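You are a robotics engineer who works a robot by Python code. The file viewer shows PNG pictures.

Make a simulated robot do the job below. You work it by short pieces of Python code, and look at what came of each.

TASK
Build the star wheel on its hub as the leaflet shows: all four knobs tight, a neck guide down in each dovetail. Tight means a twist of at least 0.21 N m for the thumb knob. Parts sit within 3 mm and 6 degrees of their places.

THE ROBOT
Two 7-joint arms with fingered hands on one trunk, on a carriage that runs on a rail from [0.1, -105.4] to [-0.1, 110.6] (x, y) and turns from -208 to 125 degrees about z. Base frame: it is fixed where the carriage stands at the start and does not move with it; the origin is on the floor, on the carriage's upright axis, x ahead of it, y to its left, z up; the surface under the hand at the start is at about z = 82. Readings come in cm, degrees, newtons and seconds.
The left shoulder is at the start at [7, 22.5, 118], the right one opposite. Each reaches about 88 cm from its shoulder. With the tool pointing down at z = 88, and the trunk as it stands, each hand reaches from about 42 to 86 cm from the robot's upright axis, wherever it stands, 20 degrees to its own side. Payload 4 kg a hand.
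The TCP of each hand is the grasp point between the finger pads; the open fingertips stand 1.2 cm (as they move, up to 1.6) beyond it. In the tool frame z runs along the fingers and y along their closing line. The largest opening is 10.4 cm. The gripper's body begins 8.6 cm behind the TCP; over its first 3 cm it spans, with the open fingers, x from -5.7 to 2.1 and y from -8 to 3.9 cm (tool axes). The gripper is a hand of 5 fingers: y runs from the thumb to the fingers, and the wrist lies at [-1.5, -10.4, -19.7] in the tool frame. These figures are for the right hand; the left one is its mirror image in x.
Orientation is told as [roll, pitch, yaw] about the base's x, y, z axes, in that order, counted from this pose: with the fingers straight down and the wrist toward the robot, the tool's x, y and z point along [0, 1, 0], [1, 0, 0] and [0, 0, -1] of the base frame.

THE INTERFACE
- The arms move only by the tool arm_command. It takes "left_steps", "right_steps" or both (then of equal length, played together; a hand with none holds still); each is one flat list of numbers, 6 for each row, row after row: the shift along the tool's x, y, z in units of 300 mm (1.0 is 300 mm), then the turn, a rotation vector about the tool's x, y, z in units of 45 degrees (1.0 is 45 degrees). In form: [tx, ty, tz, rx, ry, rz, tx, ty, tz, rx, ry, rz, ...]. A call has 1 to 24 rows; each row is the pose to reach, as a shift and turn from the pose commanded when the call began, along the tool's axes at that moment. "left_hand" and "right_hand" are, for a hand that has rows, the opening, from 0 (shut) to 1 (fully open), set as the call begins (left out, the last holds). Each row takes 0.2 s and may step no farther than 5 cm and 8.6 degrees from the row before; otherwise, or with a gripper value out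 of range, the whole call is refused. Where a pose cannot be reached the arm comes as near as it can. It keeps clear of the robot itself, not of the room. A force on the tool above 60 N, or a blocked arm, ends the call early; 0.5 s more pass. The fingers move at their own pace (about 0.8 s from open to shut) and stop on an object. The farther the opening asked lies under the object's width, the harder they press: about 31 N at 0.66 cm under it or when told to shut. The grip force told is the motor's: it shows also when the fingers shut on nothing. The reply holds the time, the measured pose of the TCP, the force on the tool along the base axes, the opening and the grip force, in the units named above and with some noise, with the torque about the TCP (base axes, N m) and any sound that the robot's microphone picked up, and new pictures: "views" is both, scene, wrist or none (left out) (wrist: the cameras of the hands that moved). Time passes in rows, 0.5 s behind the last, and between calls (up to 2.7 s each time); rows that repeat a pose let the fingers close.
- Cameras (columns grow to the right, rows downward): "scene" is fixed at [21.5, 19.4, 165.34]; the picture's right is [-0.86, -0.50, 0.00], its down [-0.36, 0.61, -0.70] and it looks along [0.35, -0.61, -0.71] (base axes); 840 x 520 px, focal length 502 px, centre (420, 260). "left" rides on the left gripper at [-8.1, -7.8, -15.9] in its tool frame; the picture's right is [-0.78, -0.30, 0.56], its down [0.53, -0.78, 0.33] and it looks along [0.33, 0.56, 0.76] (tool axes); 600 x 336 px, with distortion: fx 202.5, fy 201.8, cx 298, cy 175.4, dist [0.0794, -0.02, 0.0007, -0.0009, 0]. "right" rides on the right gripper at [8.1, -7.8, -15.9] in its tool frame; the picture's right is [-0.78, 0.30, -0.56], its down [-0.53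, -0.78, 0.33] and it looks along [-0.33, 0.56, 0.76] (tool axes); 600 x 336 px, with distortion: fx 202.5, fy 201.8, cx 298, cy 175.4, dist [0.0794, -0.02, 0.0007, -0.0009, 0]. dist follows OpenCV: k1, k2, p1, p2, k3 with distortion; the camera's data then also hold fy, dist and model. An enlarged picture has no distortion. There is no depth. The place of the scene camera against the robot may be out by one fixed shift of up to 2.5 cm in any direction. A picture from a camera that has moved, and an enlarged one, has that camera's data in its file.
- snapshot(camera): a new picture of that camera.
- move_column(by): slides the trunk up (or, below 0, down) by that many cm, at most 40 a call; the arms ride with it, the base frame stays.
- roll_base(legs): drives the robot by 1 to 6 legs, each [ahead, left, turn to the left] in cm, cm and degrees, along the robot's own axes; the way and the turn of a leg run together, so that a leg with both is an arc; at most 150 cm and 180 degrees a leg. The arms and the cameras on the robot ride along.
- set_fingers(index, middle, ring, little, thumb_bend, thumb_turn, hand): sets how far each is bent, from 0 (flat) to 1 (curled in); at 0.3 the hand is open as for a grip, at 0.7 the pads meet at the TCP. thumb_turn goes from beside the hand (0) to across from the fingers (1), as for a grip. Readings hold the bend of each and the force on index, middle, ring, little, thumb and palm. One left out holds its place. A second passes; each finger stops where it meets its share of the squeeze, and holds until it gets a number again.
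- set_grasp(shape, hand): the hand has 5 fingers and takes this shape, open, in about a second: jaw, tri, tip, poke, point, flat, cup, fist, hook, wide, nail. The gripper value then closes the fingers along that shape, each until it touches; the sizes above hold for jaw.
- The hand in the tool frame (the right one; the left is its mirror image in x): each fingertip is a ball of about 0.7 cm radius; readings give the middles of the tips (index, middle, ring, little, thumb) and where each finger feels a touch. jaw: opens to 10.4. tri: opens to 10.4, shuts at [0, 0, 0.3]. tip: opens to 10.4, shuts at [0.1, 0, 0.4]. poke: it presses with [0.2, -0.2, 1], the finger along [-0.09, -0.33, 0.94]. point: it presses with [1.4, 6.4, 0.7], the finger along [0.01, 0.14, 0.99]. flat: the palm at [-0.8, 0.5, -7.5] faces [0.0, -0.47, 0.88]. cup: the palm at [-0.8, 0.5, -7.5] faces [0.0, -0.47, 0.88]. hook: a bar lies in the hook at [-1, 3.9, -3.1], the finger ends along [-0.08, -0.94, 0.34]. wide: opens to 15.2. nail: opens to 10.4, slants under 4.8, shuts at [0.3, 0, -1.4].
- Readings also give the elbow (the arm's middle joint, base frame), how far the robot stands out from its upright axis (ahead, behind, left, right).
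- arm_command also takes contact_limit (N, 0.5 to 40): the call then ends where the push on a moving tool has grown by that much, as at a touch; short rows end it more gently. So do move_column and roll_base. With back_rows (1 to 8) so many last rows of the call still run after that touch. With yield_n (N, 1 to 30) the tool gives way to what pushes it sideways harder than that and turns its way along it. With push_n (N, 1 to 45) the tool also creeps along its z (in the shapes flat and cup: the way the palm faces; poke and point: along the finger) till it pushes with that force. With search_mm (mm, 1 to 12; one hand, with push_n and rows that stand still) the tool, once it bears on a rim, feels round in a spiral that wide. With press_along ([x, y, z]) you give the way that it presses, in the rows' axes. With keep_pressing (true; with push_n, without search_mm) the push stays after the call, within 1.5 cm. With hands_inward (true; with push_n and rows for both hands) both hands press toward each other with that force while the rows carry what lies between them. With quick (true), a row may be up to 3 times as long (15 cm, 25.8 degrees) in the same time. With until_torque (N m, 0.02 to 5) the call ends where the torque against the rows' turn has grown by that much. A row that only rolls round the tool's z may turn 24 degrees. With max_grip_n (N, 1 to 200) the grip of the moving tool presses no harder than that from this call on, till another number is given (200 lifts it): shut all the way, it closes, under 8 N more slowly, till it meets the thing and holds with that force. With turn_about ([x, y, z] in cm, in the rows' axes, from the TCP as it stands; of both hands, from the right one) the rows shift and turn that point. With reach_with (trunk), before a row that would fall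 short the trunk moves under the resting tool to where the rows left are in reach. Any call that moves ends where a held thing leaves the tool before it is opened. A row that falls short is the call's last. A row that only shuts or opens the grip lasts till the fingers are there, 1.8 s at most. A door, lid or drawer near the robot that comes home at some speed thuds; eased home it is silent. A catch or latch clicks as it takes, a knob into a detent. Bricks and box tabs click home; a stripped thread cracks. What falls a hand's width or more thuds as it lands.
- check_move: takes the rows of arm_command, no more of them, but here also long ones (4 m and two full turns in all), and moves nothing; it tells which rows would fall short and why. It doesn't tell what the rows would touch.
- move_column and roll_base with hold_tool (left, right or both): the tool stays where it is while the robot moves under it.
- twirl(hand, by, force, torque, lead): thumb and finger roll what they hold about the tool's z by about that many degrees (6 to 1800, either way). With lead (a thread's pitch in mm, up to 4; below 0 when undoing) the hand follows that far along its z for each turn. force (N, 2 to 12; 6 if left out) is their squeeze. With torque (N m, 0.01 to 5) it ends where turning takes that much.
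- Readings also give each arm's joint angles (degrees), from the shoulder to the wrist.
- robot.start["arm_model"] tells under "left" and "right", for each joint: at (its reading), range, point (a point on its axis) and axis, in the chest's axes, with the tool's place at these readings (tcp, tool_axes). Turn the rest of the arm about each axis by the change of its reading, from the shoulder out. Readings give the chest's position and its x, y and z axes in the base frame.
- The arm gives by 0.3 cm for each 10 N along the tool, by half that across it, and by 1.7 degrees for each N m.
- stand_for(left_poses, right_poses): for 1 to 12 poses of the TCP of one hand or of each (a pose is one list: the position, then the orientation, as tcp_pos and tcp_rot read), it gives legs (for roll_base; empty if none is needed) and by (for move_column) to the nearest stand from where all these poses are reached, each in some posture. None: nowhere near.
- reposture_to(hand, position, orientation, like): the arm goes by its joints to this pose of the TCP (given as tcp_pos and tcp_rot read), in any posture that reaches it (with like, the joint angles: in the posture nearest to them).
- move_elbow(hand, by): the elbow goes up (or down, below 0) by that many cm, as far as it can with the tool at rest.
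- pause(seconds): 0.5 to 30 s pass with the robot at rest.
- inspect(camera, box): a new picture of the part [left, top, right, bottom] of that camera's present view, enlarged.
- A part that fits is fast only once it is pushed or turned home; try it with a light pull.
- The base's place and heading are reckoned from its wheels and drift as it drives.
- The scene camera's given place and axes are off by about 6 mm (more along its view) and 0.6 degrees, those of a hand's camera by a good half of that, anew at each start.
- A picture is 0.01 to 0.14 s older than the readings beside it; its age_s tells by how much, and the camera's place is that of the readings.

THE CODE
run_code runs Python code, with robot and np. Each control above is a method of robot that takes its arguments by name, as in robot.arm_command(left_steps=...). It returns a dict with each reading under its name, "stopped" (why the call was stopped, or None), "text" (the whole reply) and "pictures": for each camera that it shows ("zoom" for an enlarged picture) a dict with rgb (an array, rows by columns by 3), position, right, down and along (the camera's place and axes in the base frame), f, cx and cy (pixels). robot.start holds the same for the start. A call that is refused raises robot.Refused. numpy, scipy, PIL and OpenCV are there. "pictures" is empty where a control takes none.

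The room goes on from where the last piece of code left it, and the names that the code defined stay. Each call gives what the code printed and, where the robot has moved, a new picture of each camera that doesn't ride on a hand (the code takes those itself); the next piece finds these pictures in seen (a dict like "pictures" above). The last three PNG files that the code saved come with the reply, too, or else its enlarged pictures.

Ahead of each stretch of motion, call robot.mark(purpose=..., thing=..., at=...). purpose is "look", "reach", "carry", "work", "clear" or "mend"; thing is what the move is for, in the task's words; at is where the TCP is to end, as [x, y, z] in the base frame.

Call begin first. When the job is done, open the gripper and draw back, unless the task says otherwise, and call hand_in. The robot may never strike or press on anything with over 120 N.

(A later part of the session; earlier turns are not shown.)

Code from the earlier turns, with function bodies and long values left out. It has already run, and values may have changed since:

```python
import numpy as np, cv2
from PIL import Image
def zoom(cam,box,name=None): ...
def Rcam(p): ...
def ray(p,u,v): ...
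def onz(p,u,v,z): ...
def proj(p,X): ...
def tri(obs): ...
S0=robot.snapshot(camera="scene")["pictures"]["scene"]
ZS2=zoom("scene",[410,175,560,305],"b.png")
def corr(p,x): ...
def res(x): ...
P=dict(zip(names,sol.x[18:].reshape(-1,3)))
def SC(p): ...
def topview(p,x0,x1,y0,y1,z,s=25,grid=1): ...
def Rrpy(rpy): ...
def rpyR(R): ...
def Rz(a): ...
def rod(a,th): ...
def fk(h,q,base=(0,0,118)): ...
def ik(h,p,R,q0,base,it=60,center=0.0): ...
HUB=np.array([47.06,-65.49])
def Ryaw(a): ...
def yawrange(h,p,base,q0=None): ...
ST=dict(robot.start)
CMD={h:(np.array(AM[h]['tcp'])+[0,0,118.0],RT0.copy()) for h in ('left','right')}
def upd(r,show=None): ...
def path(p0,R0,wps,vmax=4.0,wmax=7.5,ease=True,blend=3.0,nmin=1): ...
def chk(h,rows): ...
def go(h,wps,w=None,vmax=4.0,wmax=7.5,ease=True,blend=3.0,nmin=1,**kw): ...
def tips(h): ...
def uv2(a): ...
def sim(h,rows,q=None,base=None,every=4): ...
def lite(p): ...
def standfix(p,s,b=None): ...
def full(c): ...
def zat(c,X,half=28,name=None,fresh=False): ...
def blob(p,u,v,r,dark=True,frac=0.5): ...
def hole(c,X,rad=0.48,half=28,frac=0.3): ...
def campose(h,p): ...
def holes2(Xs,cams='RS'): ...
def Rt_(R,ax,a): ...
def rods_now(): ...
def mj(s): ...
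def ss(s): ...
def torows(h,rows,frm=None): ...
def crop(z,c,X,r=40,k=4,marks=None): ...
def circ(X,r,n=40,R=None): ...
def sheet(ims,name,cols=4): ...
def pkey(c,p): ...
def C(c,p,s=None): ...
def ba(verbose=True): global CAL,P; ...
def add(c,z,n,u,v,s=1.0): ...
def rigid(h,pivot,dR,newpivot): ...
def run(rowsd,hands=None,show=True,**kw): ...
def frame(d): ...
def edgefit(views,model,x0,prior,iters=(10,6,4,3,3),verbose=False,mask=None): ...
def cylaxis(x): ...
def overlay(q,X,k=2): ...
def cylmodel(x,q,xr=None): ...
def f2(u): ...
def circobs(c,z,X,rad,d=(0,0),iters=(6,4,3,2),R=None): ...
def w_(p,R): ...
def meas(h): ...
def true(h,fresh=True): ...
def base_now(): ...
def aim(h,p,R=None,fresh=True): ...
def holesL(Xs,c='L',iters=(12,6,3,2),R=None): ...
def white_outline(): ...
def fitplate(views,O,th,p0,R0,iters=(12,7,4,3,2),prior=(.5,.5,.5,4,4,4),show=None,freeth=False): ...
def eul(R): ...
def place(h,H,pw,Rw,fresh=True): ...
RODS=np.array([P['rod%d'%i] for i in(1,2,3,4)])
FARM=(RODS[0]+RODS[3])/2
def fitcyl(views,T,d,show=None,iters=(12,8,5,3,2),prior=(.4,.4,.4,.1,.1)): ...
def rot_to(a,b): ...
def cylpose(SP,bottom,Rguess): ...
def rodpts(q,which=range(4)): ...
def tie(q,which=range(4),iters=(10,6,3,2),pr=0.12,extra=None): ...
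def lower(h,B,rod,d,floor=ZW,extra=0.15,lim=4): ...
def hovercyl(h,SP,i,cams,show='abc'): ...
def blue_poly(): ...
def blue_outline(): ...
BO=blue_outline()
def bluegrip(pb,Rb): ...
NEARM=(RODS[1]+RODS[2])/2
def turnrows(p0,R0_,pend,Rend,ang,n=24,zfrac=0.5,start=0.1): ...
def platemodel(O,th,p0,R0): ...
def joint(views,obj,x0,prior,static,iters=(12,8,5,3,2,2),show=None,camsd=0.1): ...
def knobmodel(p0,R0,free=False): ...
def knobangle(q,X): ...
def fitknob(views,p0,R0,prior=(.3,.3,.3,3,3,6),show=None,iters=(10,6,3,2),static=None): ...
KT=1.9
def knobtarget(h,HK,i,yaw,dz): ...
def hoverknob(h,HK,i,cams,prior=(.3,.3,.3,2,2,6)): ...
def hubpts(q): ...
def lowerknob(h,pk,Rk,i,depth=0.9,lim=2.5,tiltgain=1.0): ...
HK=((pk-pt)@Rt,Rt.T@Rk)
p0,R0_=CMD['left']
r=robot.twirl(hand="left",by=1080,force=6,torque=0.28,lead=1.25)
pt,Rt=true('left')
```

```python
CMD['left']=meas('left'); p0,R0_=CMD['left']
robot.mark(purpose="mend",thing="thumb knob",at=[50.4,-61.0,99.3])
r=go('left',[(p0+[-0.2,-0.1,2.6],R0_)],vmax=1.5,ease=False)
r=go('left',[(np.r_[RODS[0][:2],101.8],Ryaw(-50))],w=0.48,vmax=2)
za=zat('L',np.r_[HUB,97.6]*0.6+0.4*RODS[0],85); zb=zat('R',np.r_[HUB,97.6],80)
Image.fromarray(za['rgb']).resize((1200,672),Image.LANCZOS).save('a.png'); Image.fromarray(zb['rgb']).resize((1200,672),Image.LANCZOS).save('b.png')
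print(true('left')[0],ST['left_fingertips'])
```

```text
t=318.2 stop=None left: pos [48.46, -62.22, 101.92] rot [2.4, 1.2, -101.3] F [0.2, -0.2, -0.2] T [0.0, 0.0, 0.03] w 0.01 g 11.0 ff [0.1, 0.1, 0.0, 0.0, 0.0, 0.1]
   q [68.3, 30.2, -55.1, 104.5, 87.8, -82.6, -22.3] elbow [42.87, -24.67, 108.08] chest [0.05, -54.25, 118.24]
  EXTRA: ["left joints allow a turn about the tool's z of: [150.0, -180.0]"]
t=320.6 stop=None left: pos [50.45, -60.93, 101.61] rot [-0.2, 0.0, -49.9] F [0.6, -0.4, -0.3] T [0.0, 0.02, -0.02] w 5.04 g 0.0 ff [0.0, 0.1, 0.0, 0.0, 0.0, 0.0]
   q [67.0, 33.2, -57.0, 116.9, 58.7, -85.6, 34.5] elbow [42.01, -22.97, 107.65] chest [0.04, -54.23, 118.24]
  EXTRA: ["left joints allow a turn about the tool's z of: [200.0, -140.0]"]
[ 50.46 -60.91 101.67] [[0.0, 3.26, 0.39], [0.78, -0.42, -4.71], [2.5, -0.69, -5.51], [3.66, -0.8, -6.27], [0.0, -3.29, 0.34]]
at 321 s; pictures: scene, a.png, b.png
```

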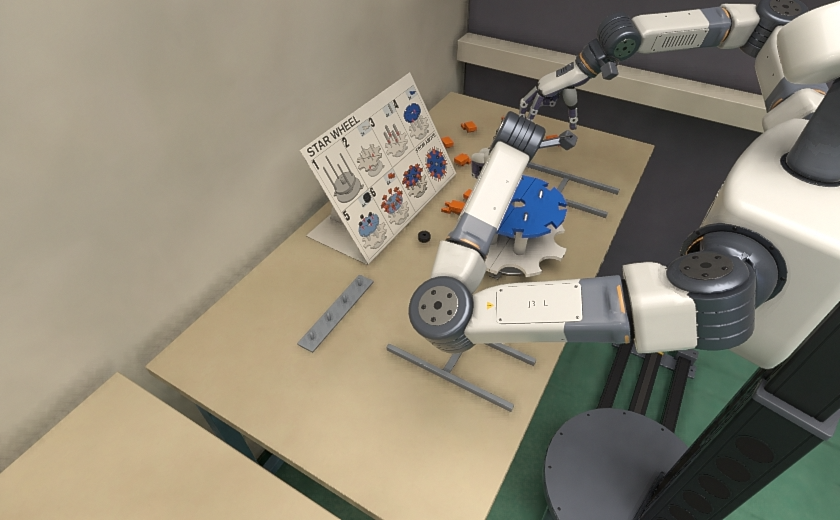

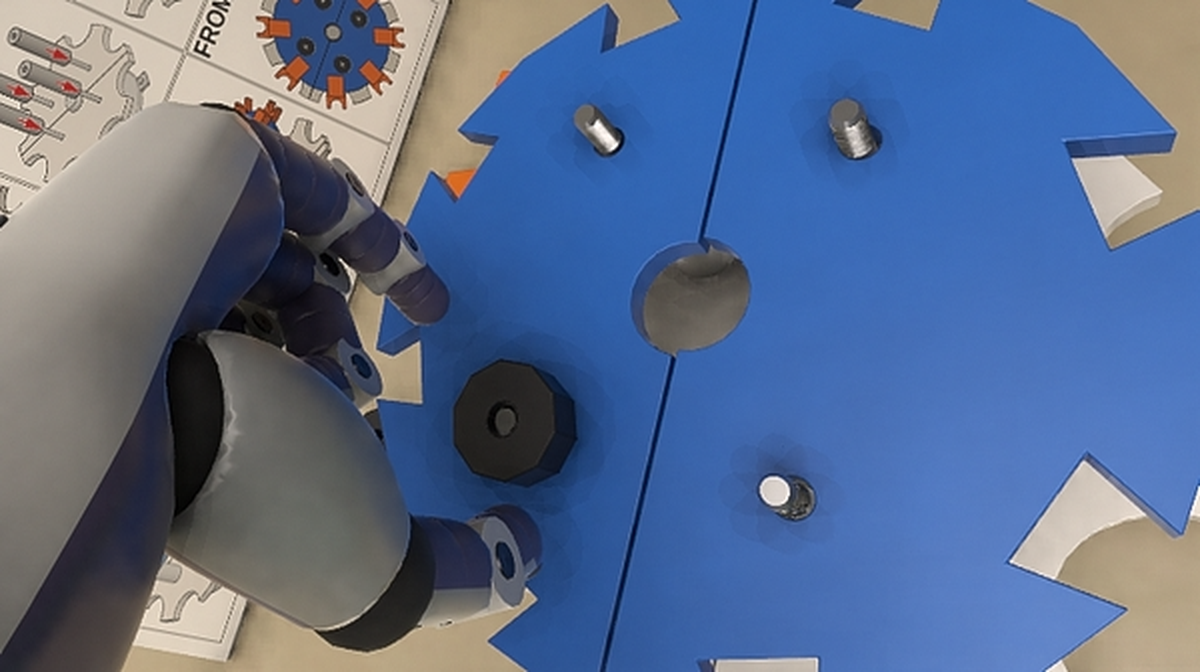

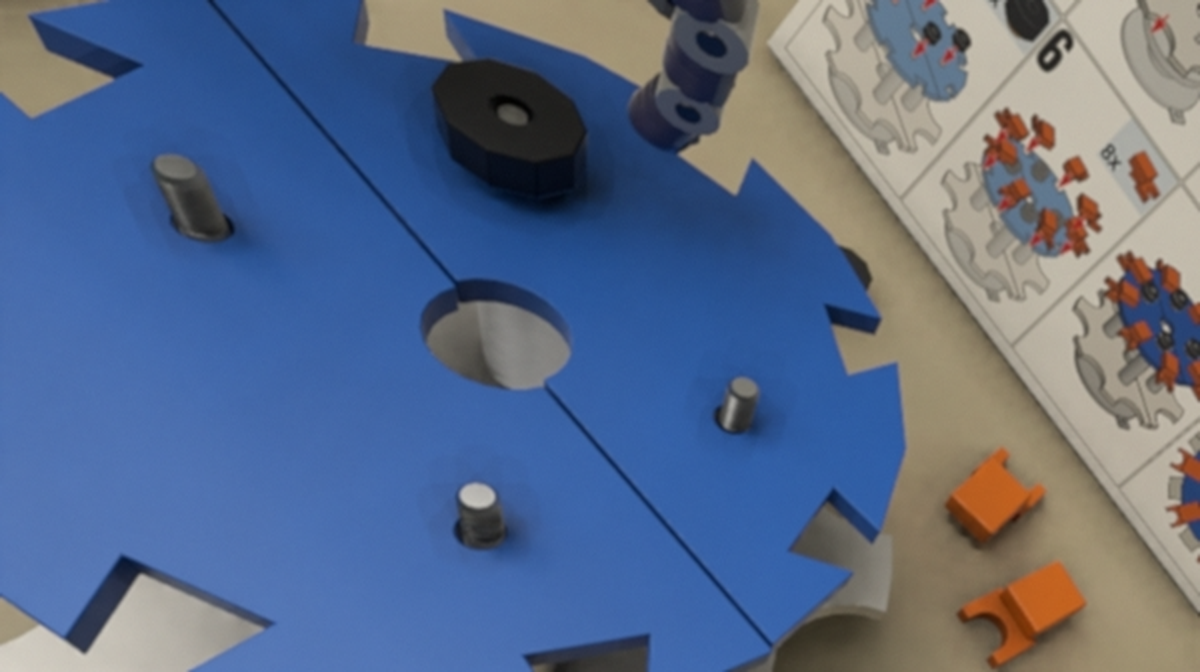

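```python
def fitblues(views,show=None,which=range(4)):
    global BLUE
    mf,pf=platemodel(BO,0.0,*BLUE[0]); mn,pn_=platemodel(BO,0.0,*BLUE[1]); keep=BO[2]==0
    def m(x,q,xr=None):
        a=mf(x[:6],q); b=mn(x[6:12],q); return np.r_[a[0][keep],b[0][keep]],np.r_[a[1][keep],b[1][keep]]
    x=joint(views,m,np.zeros(12),[.1,.1,.1,.5,.5,.5]*2,lambda q:rodpts(q,which),iters=(6,4,3,2,2),show=show)
    BLUE=[pf(x[:6]),pn_(x[6:])]
    print('far',BLUE[0][0]-FARM,eul(BLUE[0][1]),'near',BLUE[1][0]-NEARM,eul(BLUE[1][1]))
BLUE=[(np.r_[FARM[:2],97.56],np.eye(3)),(np.r_[NEARM[:2],97.56],Rz(180))]
fitblues([C('L',za),C('R',zb),C('S',zc_S:=zat('S',np.r_[HUB,97.6],43))],show='ab')
FREE=[1,2,3]
def hubpts(q):
    X,T=rodpts(q,FREE) if FREE else (np.zeros((0,3)),np.zeros((0,3))); keep=BO[2]==0
    for p,R in BLUE:
        m,_=platemodel(BO,0.0,p,R); a=m(np.zeros(6),q); X=np.r_[X,a[0][keep]]; T=np.r_[T,a[1][keep]]
    return X,T
def knobstate(i,cams,z0=99.5,show=None):
    X=np.r_[RODS[i][:2],z0]; vs=[C(c,zat(c,X*0.75+0.25*np.r_[HUB,97.6],43 if c=='S' else 50)) for c in cams]
    a=knobangle(vs[0],X); pk,Rk=fitknob(vs,X,Rz(a),prior=(.05,.05,.3,.5,.5,8),static=hubpts,show=show,iters=(8,5,3,2))
    print('knob',i,pk-np.r_[RODS[i][:2],97.56],'angle',eul(Rk)); return pk,eul(Rk)[2]
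pk,ka=knobstate(0,'LR',show='cd')
```

```text
edgefit n 596 inl 588 med 0.19
  shifts [[-0.02, 0.06, -0.01], [-0.11, 0.14, 0.03], [-0.04, 0.05, -0.0]]
far [-0.04  0.04 -1.71] [-0.25  0.03 -0.51] near [-0.02 -0.03 -1.72] [  0.25   0.08 179.49]
edgefit n 246 inl 241 med 0.18
  shifts [[-0.03, 0.06, -0.01], [-0.12, 0.1, 0.07]]
knob 0 [ 0.01 -0.02  1.91] angle [ 0.39  1.1  19.47]
at 321 s; pictures: b.png, c.png, d.png
```

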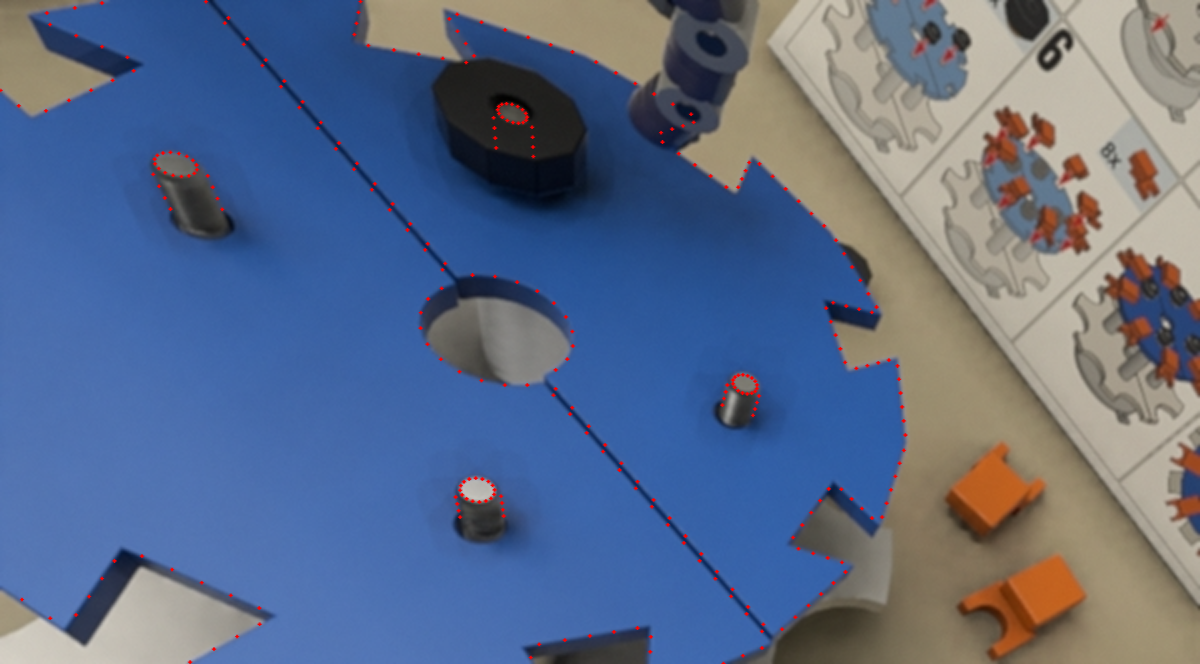

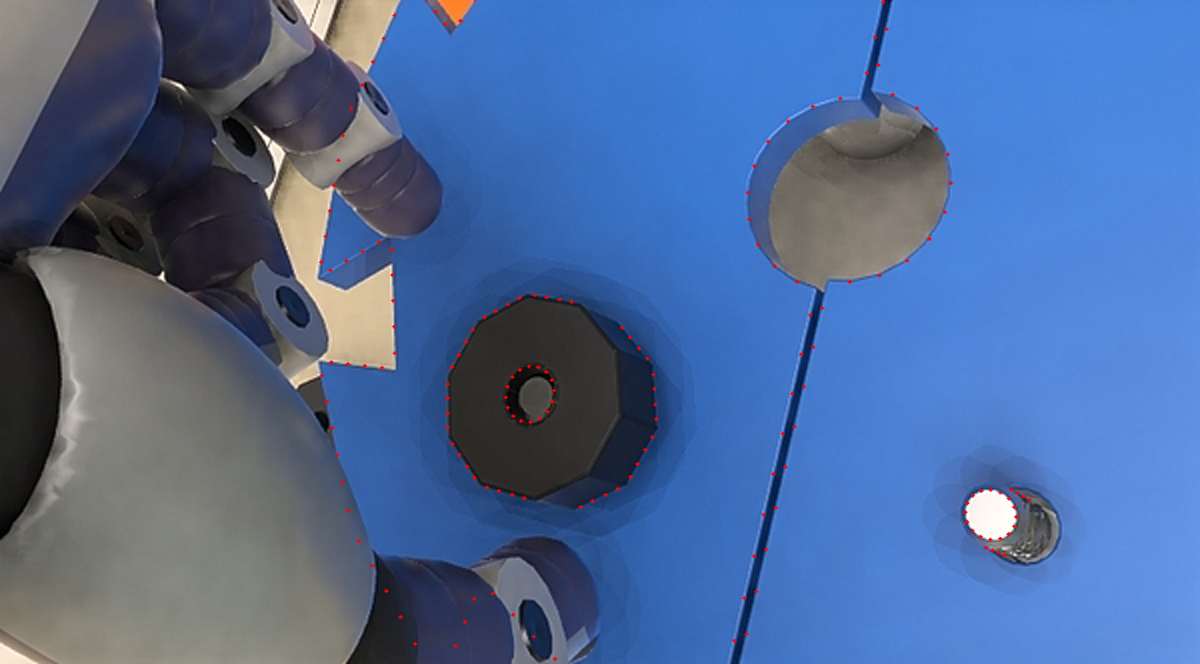

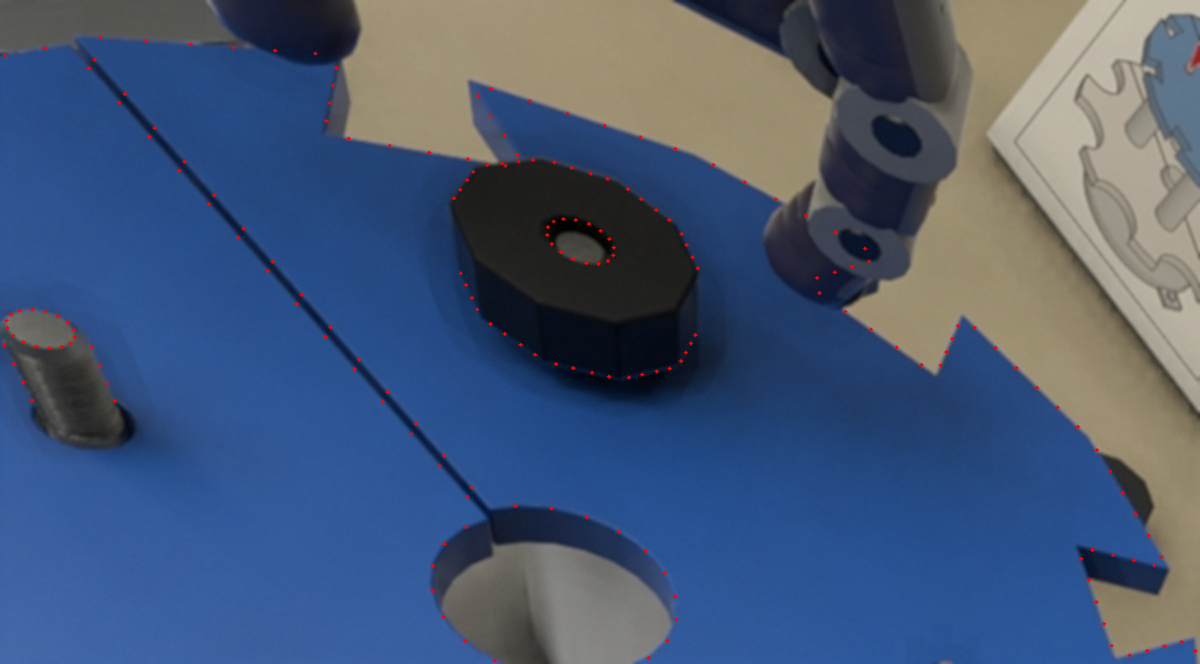

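```python
def axisrows(h,i,angs):
    "turn the commanded pose about rod i (clockwise from above for positive angles)"
    p0,R0_=CMD[h]; pt=true(h)[0]; c=np.r_[RODS[i][:2],0]+np.r_[(p0-pt)[:2],0]
    return [(c+Rz(-a)@(p0-c),Rz(-a)@R0_) for a in angs]
robot.mark(purpose="work",thing="thumb knob",at=[50.4,-61.0,99.2])
Rg=Ryaw(-55); gp=np.r_[RODS[0][:2],99.47-0.3]-Rg@np.array([0,-0.12,0])
r=go('left',[aim('left',gp,Rg)],vmax=1.5)
print(true('left')[0]-gp)
r=run({'left':[CMD['left']]},{'left':0.0},max_grip_n=20)
print(ST['left_fingertips'],ST['left_touch'])
r=run({'left':axisrows('left',0,np.arange(2,31,2))},until_torque=0.26)
print(ST['left_fingertips'],ST['left_touch'])
pk,ka=knobstate(0,'LR',show='ab')
```

```text
t=321.8 stop=None left: pos [50.61, -61.18, 98.92] rot [-0.1, 0.1, -55.1] F [0.5, 1.1, -0.5] T [-0.01, -0.01, 0.01] w 5.04 g 0.2 ff [0.0, 0.0, 0.0, 0.0, 0.1, 0.0]
   q [64.1, 34.0, -58.1, 115.7, 58.9, -80.9, 28.0] elbow [41.52, -22.68, 106.28] chest [0.04, -54.25, 118.24]
  EXTRA: ["left joints allow a turn about the tool's z of: [190.0, -140.0]"]
[ 0.03 -0.09 -0.19]
t=323.8 stop=None left: pos [50.59, -61.12, 98.89] rot [-0.1, 0.1, -55.1] F [-1.0, 1.0, 0.2] T [0.0, 0.02, -0.03] w 2.54 g 10.8 ff [9.3, 0.0, 0.0, 0.0, 10.1, 0.1]
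   q [64.0, 34.1, -58.1, 115.8, 58.9, -80.9, 28.0] elbow [41.52, -22.68, 106.28] chest [0.02, -54.23, 118.24]
  EXTRA: ["left joints allow a turn about the tool's z of: [190.0, -140.0]"]
[[0.04, 1.76, 0.38], [0.82, -0.29, -5.35], [2.35, -0.74, -6.07], [3.55, -0.82, -6.7], [-0.02, -2.31, 0.28]] [[0.09, 1.44, 0.42], None, None, None, [-0.03, -1.82, 0.3]]
t=328.0 stop=stopped in row 12 (left hand): the torque grew by the amount asked; the commanded pose is now the measured one left: pos [50.36, -61.01, 98.98] rot [0.2, 0.0, -76.4] F [-1.8, -0.2, 0.3] T [-0.02, -0.03, 0.26] w 2.37 g 19.8 ff [19.2, 0.1, 0.0, 0.0, 20.0, 0.0]
   q [64.8, 35.2, -57.4, 109.9, 74.2, -75.4, 1.8] elbow [41.51, -22.05, 106.77] chest [0.03, -54.24, 118.25]
  EXTRA: ["left joints allow a turn about the tool's z of: [170.0, -160.0]", 'stopped in row 12 (left hand): the torque grew by the amount asked; the commanded pose is now the measured one']
[[0.04, 1.76, 0.38], [0.79, -0.15, -5.91], [2.55, -0.55, -6.45], [3.71, -0.59, -7.12], [-0.19, -2.06, 0.32]] [[0.0, 1.46, 0.41], None, None, None, [-0.07, -1.69, 0.29]]
edgefit n 190 inl 186 med 0.33
  shifts [[-0.05, 0.03, -0.21], [-0.11, 0.09, 0.07]]
knob 0 [ 0.02 -0.04  1.89] angle [ 0.03  0.05 21.06]
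at 328 s; pictures: scene, a.png, b.png
```

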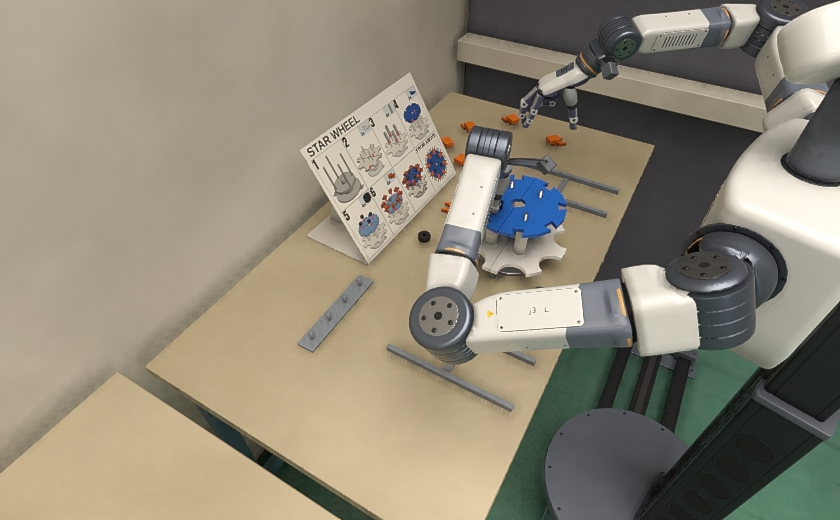

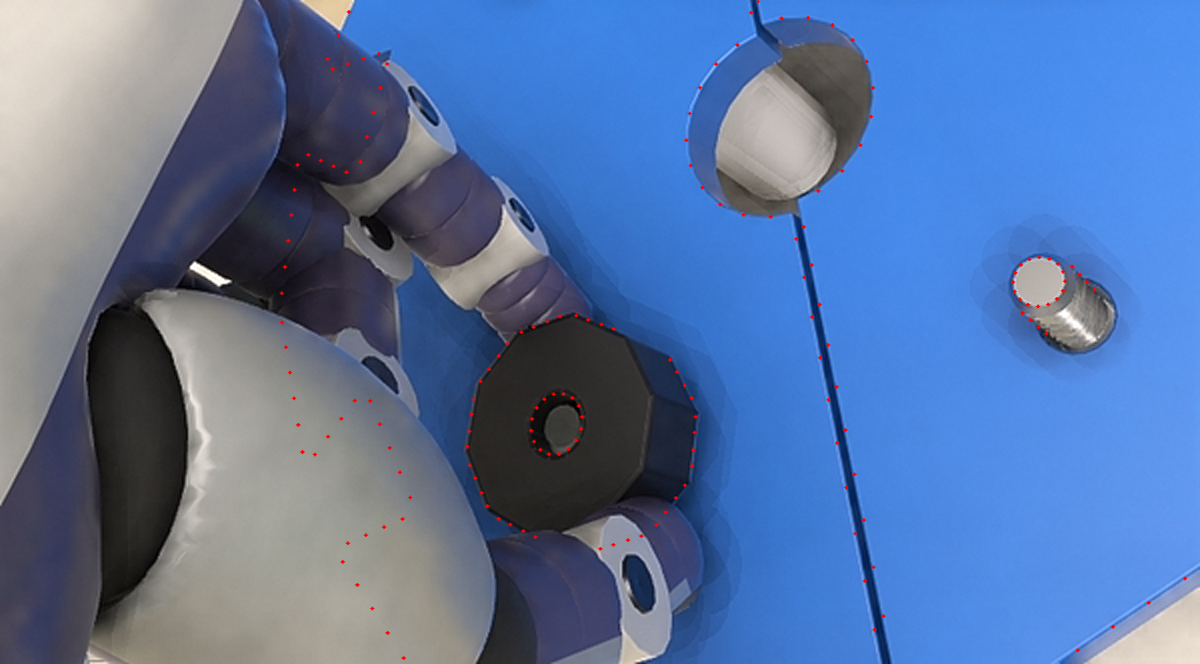

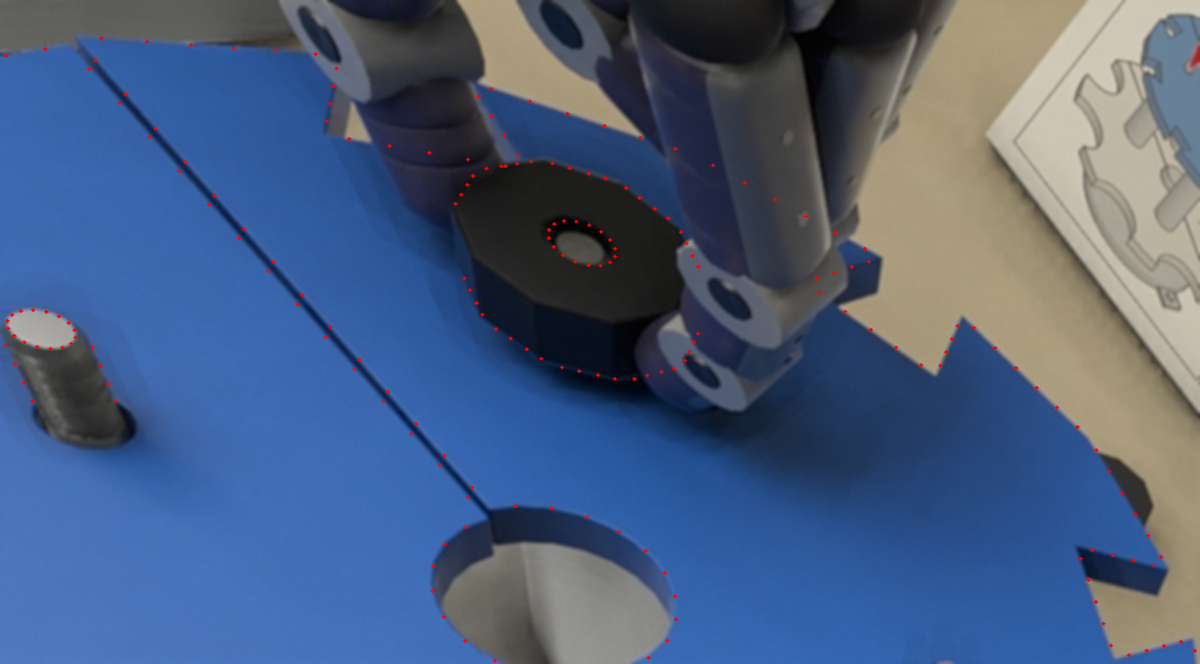

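```python
def handspheres(h,gap,shape='tip'):
    t=gap/2+0.7; S=[]
    def seg(a,b,ra,rb,n=4):
        for s in np.linspace(0,1,n): S.append(np.r_[np.array(a)*(1-s)+np.array(b)*s,ra*(1-s)+rb*s])
    ix=[(0,t,0.38),(-0.15,t+0.45,-1.15),(-0.4,0.65*t+1.8,-3.9),(-0.9,2.6,-8.3)]
    for a,b,ra,rb in zip(ix[:-1],ix[1:],(0.72,0.9,0.95),(0.9,0.95,1.1)): seg(a,b,ra,rb)
    th=[(0,-t,0.3),(0,-t-0.8,-1.7),(0,-0.6*t-3.4,-4.7),(0,-5.2,-9)]
    for a,b,ra,rb in zip(th[:-1],th[1:],(0.72,0.95,1.4),(0.95,1.3,2.0)): seg(a,b,ra,rb)
    for x,dz,yy in((0.9,0,0),(2.5,-0.75,-0.35),(4.0,-1.5,-0.8)):
        c=[(x,-0.35+yy*0.5,-4.8+dz),(x,1.0+yy,-3.7+dz),(x+0.1,3.7+yy*1.3,-4.0+dz),(x+0.2,2.5,-8.5)]
        for a,b in zip(c[:-1],c[1:]): seg(a,b,0.9,0.95,3)
    for x in(-0.7,1.7,4.0): seg((x,2.0,-9),(x*0.6+0.6,-4,-13),1.8,2.6)
    seg((1.5,-5,-13),(1.5,-10.4,-19.7),3.6,5.0); seg((-8.5,-8.5,-16.8),(-8.5,-8.5,-16.8),2.7,2.7,1); seg((-8,-9,-17),(0,-9,-17.5),1.2,1.2,5)
    S=np.array(S)
    if h=='right': S[:,0]*=-1
    return S
g_=np.mgrid[-13:13:0.15,-13:13:0.15].reshape(2,-1).T; rr=np.hypot(*g_.T); inw=rr<12.48
for b in np.arange(22.5,360,45): inw&=np.hypot(*(g_-12.5*uv2(b)[:2]).T)>3.1
from scipy.spatial import cKDTree
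WT=cKDTree(g_[inw]+HUB)
LEAF=[onz(C('S',S0),368,264,82.0),onz(C('S',S0),456,176,82.1)]
def clearance(h,p,R,gap,extra=(),detail=False):
    S=handspheres(h,gap); X=S[:,:3]@R.T+p; r=S[:,3]; out={}
    dz=lambda a,b:np.maximum(0,np.maximum(a-X[:,2],X[:,2]-b))
    out['white']=(np.hypot(WT.query(X[:,:2])[0],dz(87.35,88.15))-r).min()
    rad=np.hypot(*(X[:,:2]-HUB).T); out['blue']=(np.hypot(np.maximum(0,rad-10.45),dz(96.56,97.56))-r).min()
    out['knobs']=min((np.hypot(np.maximum(0,np.hypot(*(X[:,:2]-c[:2]).T)-1.6),dz(88,99.5))-r).min() for c in RODS)
    out['table']=(X[:,2]-82.1-r).min()
    a,b=LEAF; e=(b-a)/np.linalg.norm(b-a); Y=X-a; u=Y@e; v=Y@LUP; w=Y@np.cross(e,LUP)
    out['leaf']=(np.sqrt(w**2+np.maximum(0,np.maximum(-u,u-np.linalg.norm(b-a)))**2+np.maximum(0,np.maximum(-v,v-LH))**2)-r).min()
    if len(extra): E=np.array(extra); out['extra']=(np.linalg.norm(X[:,None]-E[None,:,:3],axis=2)-r[:,None]-E[None,:,3]).min()
    return {k:round(float(v),1) for k,v in out.items()} if detail else min(v+(0.5 if k=='table' else 0) for k,v in out.items())
# leaflet's top corners: on the lines square to its foot
def topcorner(a,e,u,v):
    o,d=ray(C('S',S0),u,v); return o+d*((a-o)@e)/(d@e)
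e=(LEAF[1]-LEAF[0])/np.linalg.norm(LEAF[1]-LEAF[0]); t0=topcorner(LEAF[0],e,301,150); t1=topcorner(LEAF[1],e,411,73); print(LEAF,t0,t1)
LH=np.linalg.norm(t0-LEAF[0]); LUP=(t0-LEAF[0])/LH
print(P['kB'],P['kC'],P['kD'])
for n in('kD','kC','kB'):
    X=np.r_[P[n][:2],83.7]; print(n)
    for tilt in (0,-10,-20,-30):
        print('  tilt',tilt,[(y,round(clearance('left',X,Rt_(Ryaw(y),'y',tilt),4.6),1)) for y in range(-130,60,10) if clearance('left',X,Rt_(Ryaw(y),'y',tilt),4.6)>0.1])
```

```text
[array([ 74.45, -45.53,  82.  ]), array([ 72.38, -86.6 ,  82.1 ])] [ 89.37 -46.22 108.1 ] [ 87.04 -87.28 108.64]
[ 66.96 -59.07  83.97] [ 59.4  -64.74  83.94] [ 35.84 -55.82  83.88]
kD
  tilt 0 [(30, np.float64(0.3)), (40, np.float64(0.9)), (50, np.float64(0.2))]
  tilt -10 [(20, np.float64(0.4)), (30, np.float64(1.0)), (40, np.float64(1.0)), (50, np.float64(1.0))]
  tilt -20 [(10, np.float64(0.4)), (20, np.float64(1.0)), (30, np.float64(1.0)), (40, np.float64(1.0)), (50, np.float64(1.0))]
  tilt -30 [(0, np.float64(0.4)), (10, np.float64(0.9)), (20, np.float64(1.1)), (30, np.float64(1.1)), (40, np.float64(1.1)), (50, np.float64(1.1))]
kC
  tilt 0 []
  tilt -10 [(-100, np.float64(0.2)), (-90, np.float64(0.3)), (-80, np.float64(0.5))]
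  tilt -20 [(-120, np.float64(0.1)), (-110, np.float64(0.4)), (-100, np.float64(0.4)), (-90, np.float64(0.6)), (-80, np.float64(0.9)), (-70, np.float64(1.0)), (-60, np.float64(0.5))]
  tilt -30 [(-130, np.float64(0.5)), (-120, np.float64(0.6)), (-110, np.float64(0.6)), (-100, np.float64(0.7)), (-90, np.float64(1.0)), (-80, np.float64(1.1)), (-70, np.float64(1.1)), (-60, np.float64(0.8)), (-50, np.float64(0.1))]
kB
  tilt 0 [(-130, np.float64(1.0)), (-120, np.float64(1.0)), (-110, np.float64(1.0)), (-100, np.float64(1.0)), (-90, np.float64(1.0)), (-80, np.float64(1.0)), (-70, np.float64(1.0)), (-60, np.float64(1.0)), (-50, np.float64(0.3)), (-40, np.float64(0.2)), (-30, np.float64(0.2)), (-20, np.float64(0.2)), (-10, np.float64(0.2)), (0, np.float64(0.4))]
  tilt -10 [(-130, np.float64(1.0)), (-120, np.float64(1.0)), (-110, np.float64(1.0)), (-100, np.float64(1.0)), (-90, np.float64(1.0)), (-80, np.float64(1.0)), (-70, np.float64(1.0)), (-60, np.float64(1.0)), (-50, np.float64(1.0)), (-40, np.float64(1.0)), (-30, np.float64(1.0)), (-20, np.float64(1.0)), (-10, np.float64(1.0)), (0, np.float64(1.0)), (10, np.float64(0.3))]
  tilt -20 [(-120, np.float64(0.3)), (-110, np.float64(1.0)), (-100, np.float64(1.0)), (-90, np.float64(1.0)), (-80, np.float64(1.0)), (-70, np.float64(1.0)), (-60, np.float64(1.0)), (-50, np.float64(1.0)), (-40, np.float64(1.0)), (-30, np.float64(1.0)), (-20, np.float64(1.0)), (-10, np.float64(1.0)), (0, np.float64(1.0)), (10, np.float64(1.0))]
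  tilt -30 [(-90, np.float64(0.6)), (-80, np.float64(0.7)), (-70, np.float64(0.8)), (-60, np.float64(1.1)), (-50, np.float64(1.1)), (-40, np.float64(1.1)), (-30, np.float64(1.1)), (-20, np.float64(1.1)), (-10, np.float64(1.1)), (0, np.float64(1.1)), (10, np.float64(1.1))]
at 328 s; pictures: none, as the robot has not moved
```

```python
KN={}
for n in('kB','kC','kD'):
    q=C('S',ZS2); X=P[n].copy(); a=knobangle(q,X); pk_,Rk_=fitknob([q],X,Rz(a),prior=(.1,.1,.01,.1,.1,8),iters=(4,3,2)); KN[n]=(P[n].copy(),eul(Rk_)[2]); print(n,pk_,eul(Rk_)[2]%36)
p0,R0_=CMD['left']
for yaw in (32,40,47):
    X=np.r_[P['kD'][:2],83.7]; RD=Ryaw(yaw)
    seq=[(p0+[0,0,4],R0_),(np.array([42,-56,103]),Ryaw(-20)),(X+[-1,1,17],RD),(X+[-0.5,0.5,8],RD),(X,RD),(X+[-0.5,0.5,8],RD),(X+[-1,1,18],RD),(RODS[1]+[0,0,2.5],Ryaw(-20)),(RODS[1],Ryaw(-20)),(RODS[1],Ryaw(-70))]
    print(yaw,robot.check_move(left_steps=torows('left',seq))['text'].split('\n')[0])
X=np.r_[P['kC'][:2],83.7]; RCk=Rt_(Ryaw(-75),'y',-20)
seq=[(p0+[0,0,4],R0_),(X+[4,0,19],RCk),(X+[3,0,8],RCk),(X,RCk),(X+[3,0,0.5],RCk),(X+[4,0,19],RCk),(RODS[3]+[0,0,2.5],RCk),(RODS[3],RCk)]
print(robot.check_move(left_steps=torows('left',seq))['text'].split('\n')[0])
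```

```text
edgefit n 48 inl 48 med 0.11
  shifts [[0.0, -0.0, 0.0]]
kB [ 67.01 -59.1   83.97] 14.026774492250645
edgefit n 51 inl 51 med 0.13
  shifts [[0.0, -0.0, 0.0]]
kC [ 59.44 -64.84  83.94] 26.690363412168853
edgefit n 49 inl 49 med 0.07
  shifts [[0.0, -0.0, 0.0]]
kD [ 35.89 -55.85  83.88] 11.786220860880247
32 every row is in reach
40 every row is in reach
47 left hand would fall short: row 4, 5, 6 (row 4: the arm would meet the robot's body; short by 1.1 cm and 0.0 degrees; another posture of the arm reaches the last pose; with reach_with the robot looks for a place from which the rows are in reach)
every row is in reach
at 328 s; pictures: scene
```

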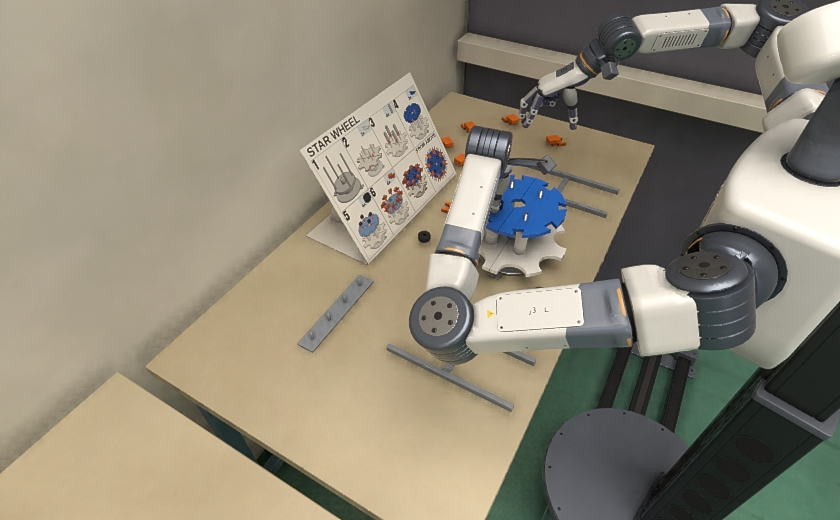

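```python
robot.mark(purpose="clear",thing="thumb knob",at=[50.4,-61.0,103])
r=run({'left':[CMD['left']]},{'left':0.44},show=False)
RCk=Rt_(Ryaw(-79),'y',-21); kC=P['kC'].copy()
def kgrip(X,R): return X+[0,0,-0.6]-R@np.array([0,-0.15,0.35])
gC=kgrip(kC,RCk); up=-RCk[:,2]; print(gC,up)
p0,R0_=CMD['left']
rows=path(p0,R0_,[(p0+[0,0,3.5],R0_),(np.array([60,-62.5,102.5]),Rt_(Ryaw(-79),'y',-12)),(gC+up*13,RCk),(gC+up*2.6,RCk)],vmax=3.4,blend=2)
print([round(clearance('left',p,R,4.6),1) for p,R in rows+[(gC+up*1.3,RCk),(gC,RCk)]][3:])
c=chk('left',rows+[(gC,RCk)]); print(c); assert c.startswith('every')
robot.mark(purpose="reach",thing="thumb knob",at=[float(v) for v in gC])
r=run({'left':rows})
pt,Rt=true('left'); print(pt-(gC+up*2.6))
za=zat('L',kC,50)
pk,Rk=fitknob([C('L',za)],kC,Rz(KN['kC'][1]),prior=(.3,.3,.01,.1,.1,6),show='a'); print(pk,eul(Rk))
zb=zat('R',kC+[0,0,5],60,'b.png')
```

```text
EXTRA: ["left joints allow a turn about the tool's z of: [170.0, -160.0]"]
[ 59.55 -64.86  83.67] [0.35 0.07 0.93]
[np.float64(3.8), np.float64(4.2), np.float64(4.2), np.float64(4.7), np.float64(5.6), np.float64(4.8), np.float64(2.4), np.float64(1.3), np.float64(1.2), np.float64(1.1), np.float64(1.0)]
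every row is in reach
left fingertips at the last pose, as now bent (base frame): [[60.0, -68.0, 83.3], [61.9, -64.2, 87.8], [63.8, -63.6, 88.0], [65.1, -63.2, 88.3], [58.9, -62.0, 83.4]]
t=332.4 stop=None left: pos [60.62, -64.86, 86.0] rot [-21.0, -0.4, -79.5] F [-0.4, -0.1, 0.0] T [-0.06, 0.02, -0.02] w 4.63 g 0.0 ff [0.1, 0.0, 0.0, 0.1, 0.1, 0.0]
   q [61.4, 16.2, -56.0, 55.7, 91.4, -74.3, -34.3] elbow [42.45, -32.67, 103.42] chest [0.02, -54.22, 118.24]
  EXTRA: ["left joints allow a turn about the tool's z of: [30.0, -150.0]"]
[ 0.05 -0.25 -0.04]
edgefit n 25 inl 24 med 0.14
  shifts [[-0.0, -0.0, -0.0]]
[ 59.37 -64.77  83.94] [-0.   -0.   27.14]
at 332 s; pictures: scene, a.png, b.png
```

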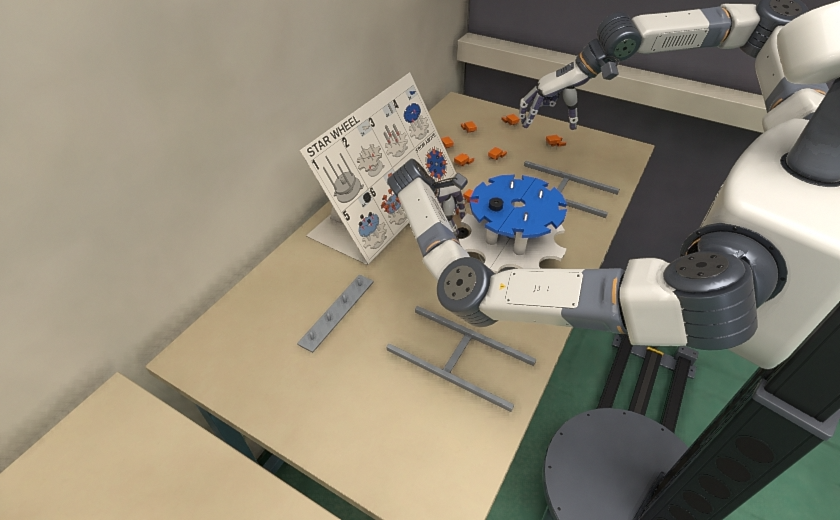

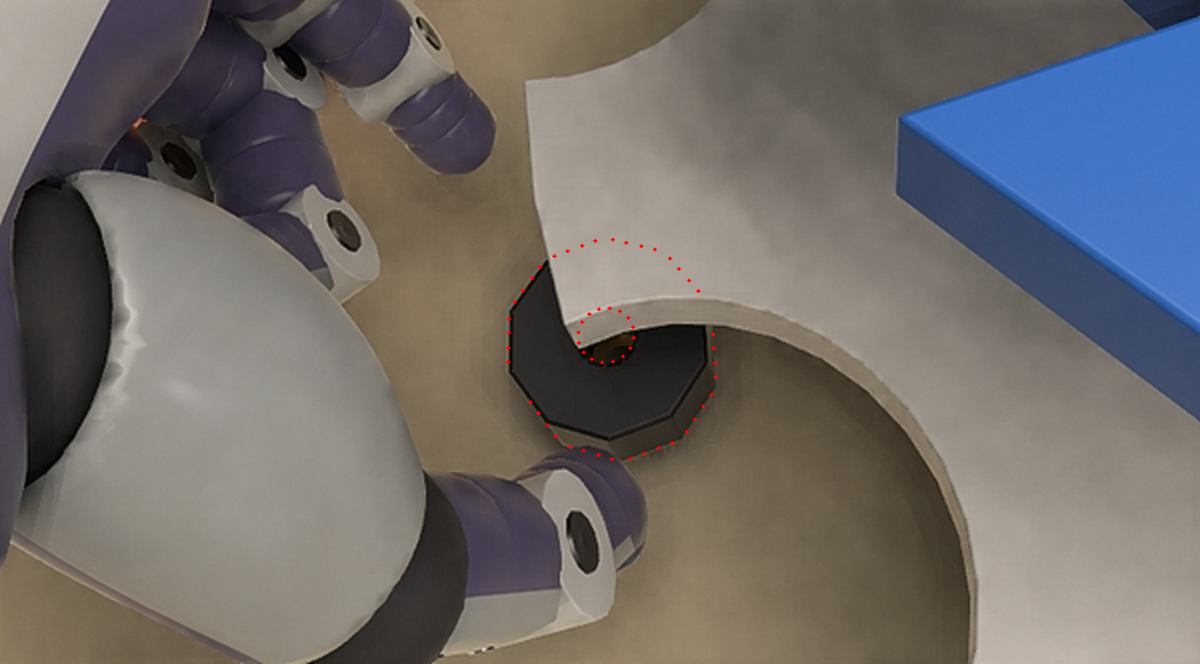

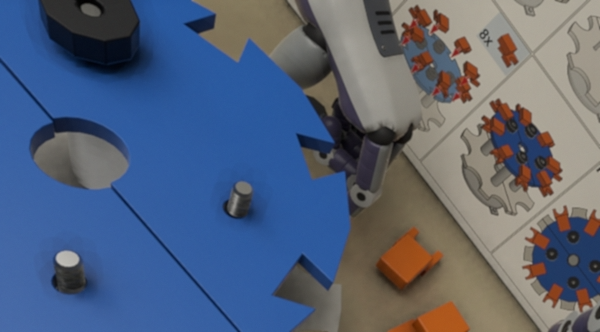

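```python
gC=kgrip((pk+kC)/2,RCk)
r=go('left',[aim('left',gC,RCk)],vmax=1.3)
print(true('left')[0]-gC)
r=run({'left':[CMD['left']]},{'left':0.0},max_grip_n=10)
print(ST['left_fingertips'],ST['left_touch']); assert 2.2<ST['left_gripper_width']<3.3
pt,Rt=true('left'); za=zat('L',kC,40)
pk2,Rk2=fitknob([C('L',za)],pk,Rk,prior=(.3,.3,.02,1,1,6),show='d'); HK=((pk2-pt)@Rt,Rt.T@Rk2); print(HK[0],eul(Rk2))
robot.mark(purpose="carry",thing="thumb knob",at=[50.5,-69.8,99.7])
p0,R0_=CMD['left']; Rn=rot_to(Rk2[:,2],np.array([0,0,1.]))@Rt
pL,RL=aim('left',RODS[3]+[0,0,KT+1.0]-Rn@HK[0],Rn)
rows=path(p0,R0_,[(p0+[2.2,-0.2,0.9],R0_),(p0+[3.6,-0.5,4],R0_),(p0+[3.2,-1.5,14],R0_),(np.array([58,-68,103]),RL),(pL,RL)],vmax=3,blend=1.2)
print(np.array([p for p,R in rows]).round(1).tolist()); print([round(clearance('left',p,R,3.1),1) for p,R in rows])
c=chk('left',rows+[(pL-[0,0,3],RL)]); assert c.startswith('every'),c
r=run({'left':rows})
pk,Rk=hoverknob('left',HK,3,'LRS')
```

```text
t=333.7 stop=None left: pos [59.54, -64.83, 83.84] rot [-21.1, 0.4, -79.0] F [-0.4, 0.3, -0.1] T [-0.01, 0.01, 0.01] w 4.63 g 0.0 ff [0.0, 0.0, 0.1, 0.1, 0.0, 0.1]
   q [58.9, 16.6, -56.4, 57.1, 90.2, -72.6, -33.7] elbow [41.71, -31.98, 102.18] chest [0.05, -54.25, 118.24]
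  EXTRA: ["left joints allow a turn about the tool's z of: [30.0, -150.0]"]
[-0.02  0.03  0.28]
t=335.1 stop=None left: pos [59.57, -64.8, 83.84] rot [-21.1, 0.4, -79.0] F [0.5, 0.6, -0.1] T [-0.06, 0.01, 0.0] w 2.88 g 10.0 ff [7.6, 0.0, 0.1, 0.0, 7.7, 0.0]
   q [58.9, 16.6, -56.4, 57.1, 90.2, -72.6, -33.7] elbow [41.71, -31.98, 102.18] chest [0.05, -54.24, 118.24]
  EXTRA: ["left joints allow a turn about the tool's z of: [30.0, -150.0]"]
[[-0.11, 2.03, 0.41], [0.81, -0.32, -5.05], [2.51, -0.62, -5.8], [3.6, -0.73, -6.34], [-0.02, -2.11, 0.27]] [[-0.1, 1.61, 0.4], None, None, None, [0.08, -1.56, 0.2]]
edgefit n 23 inl 22 med 0.37
  shifts [[0.0, 0.0, 0.0]]
[-0.08 -0.08  0.03] [-2.54 -0.1  23.1 ]
[[60.5, -64.7, 84.1], [62.1, -64.9, 85.6], [63.0, -65.2, 88.1], [63.0, -65.4, 90.7], [62.9, -65.7, 93.3], [62.7, -66.0, 96.0], [62.1, -66.4, 98.4], [60.4, -67.1, 100.3], [58.6, -67.7, 102.2], [56.4, -68.4, 102.8], [53.8, -68.9, 102.4], [51.5, -69.4, 102.1], [50.5, -69.7, 101.9]]
[np.float64(1.4), np.float64(2.2), np.float64(2.4), np.float64(3.1), np.float64(4.9), np.float64(4.1), np.float64(3.4), np.float64(2.7), np.float64(3.8), np.float64(4.1), np.float64(2.7), np.float64(1.5), np.float64(1.3)]
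t=338.1 stop=None left: pos [50.65, -69.53, 102.1] rot [-21.6, 3.0, -78.9] F [0.3, 0.7, -0.4] T [-0.02, 0.03, -0.03] w 2.75 g 10.1 ff [8.4, 0.0, 0.0, 0.0, 8.3, 0.0]
   q [70.8, 18.1, -56.6, 83.6, 90.6, -81.6, -0.2] elbow [44.16, -32.07, 108.58] chest [0.02, -54.42, 118.27]
  EXTRA: ["left joints allow a turn about the tool's z of: [70.0, -160.0]"]
edgefit n 463 inl 455 med 0.22
  shifts [[-0.03, -0.03, -0.09], [-0.08, 0.15, 0.01], [-0.05, 0.06, 0.0]]
knob [ 50.51 -69.64 102.37] [ 1.79  0.59 23.61] bottom-rod [0.03 0.21 1.2 ] in tool [-0.1  -0.13 -0.24]
at 338 s; pictures: scene, a.png, b.png, c.png
```

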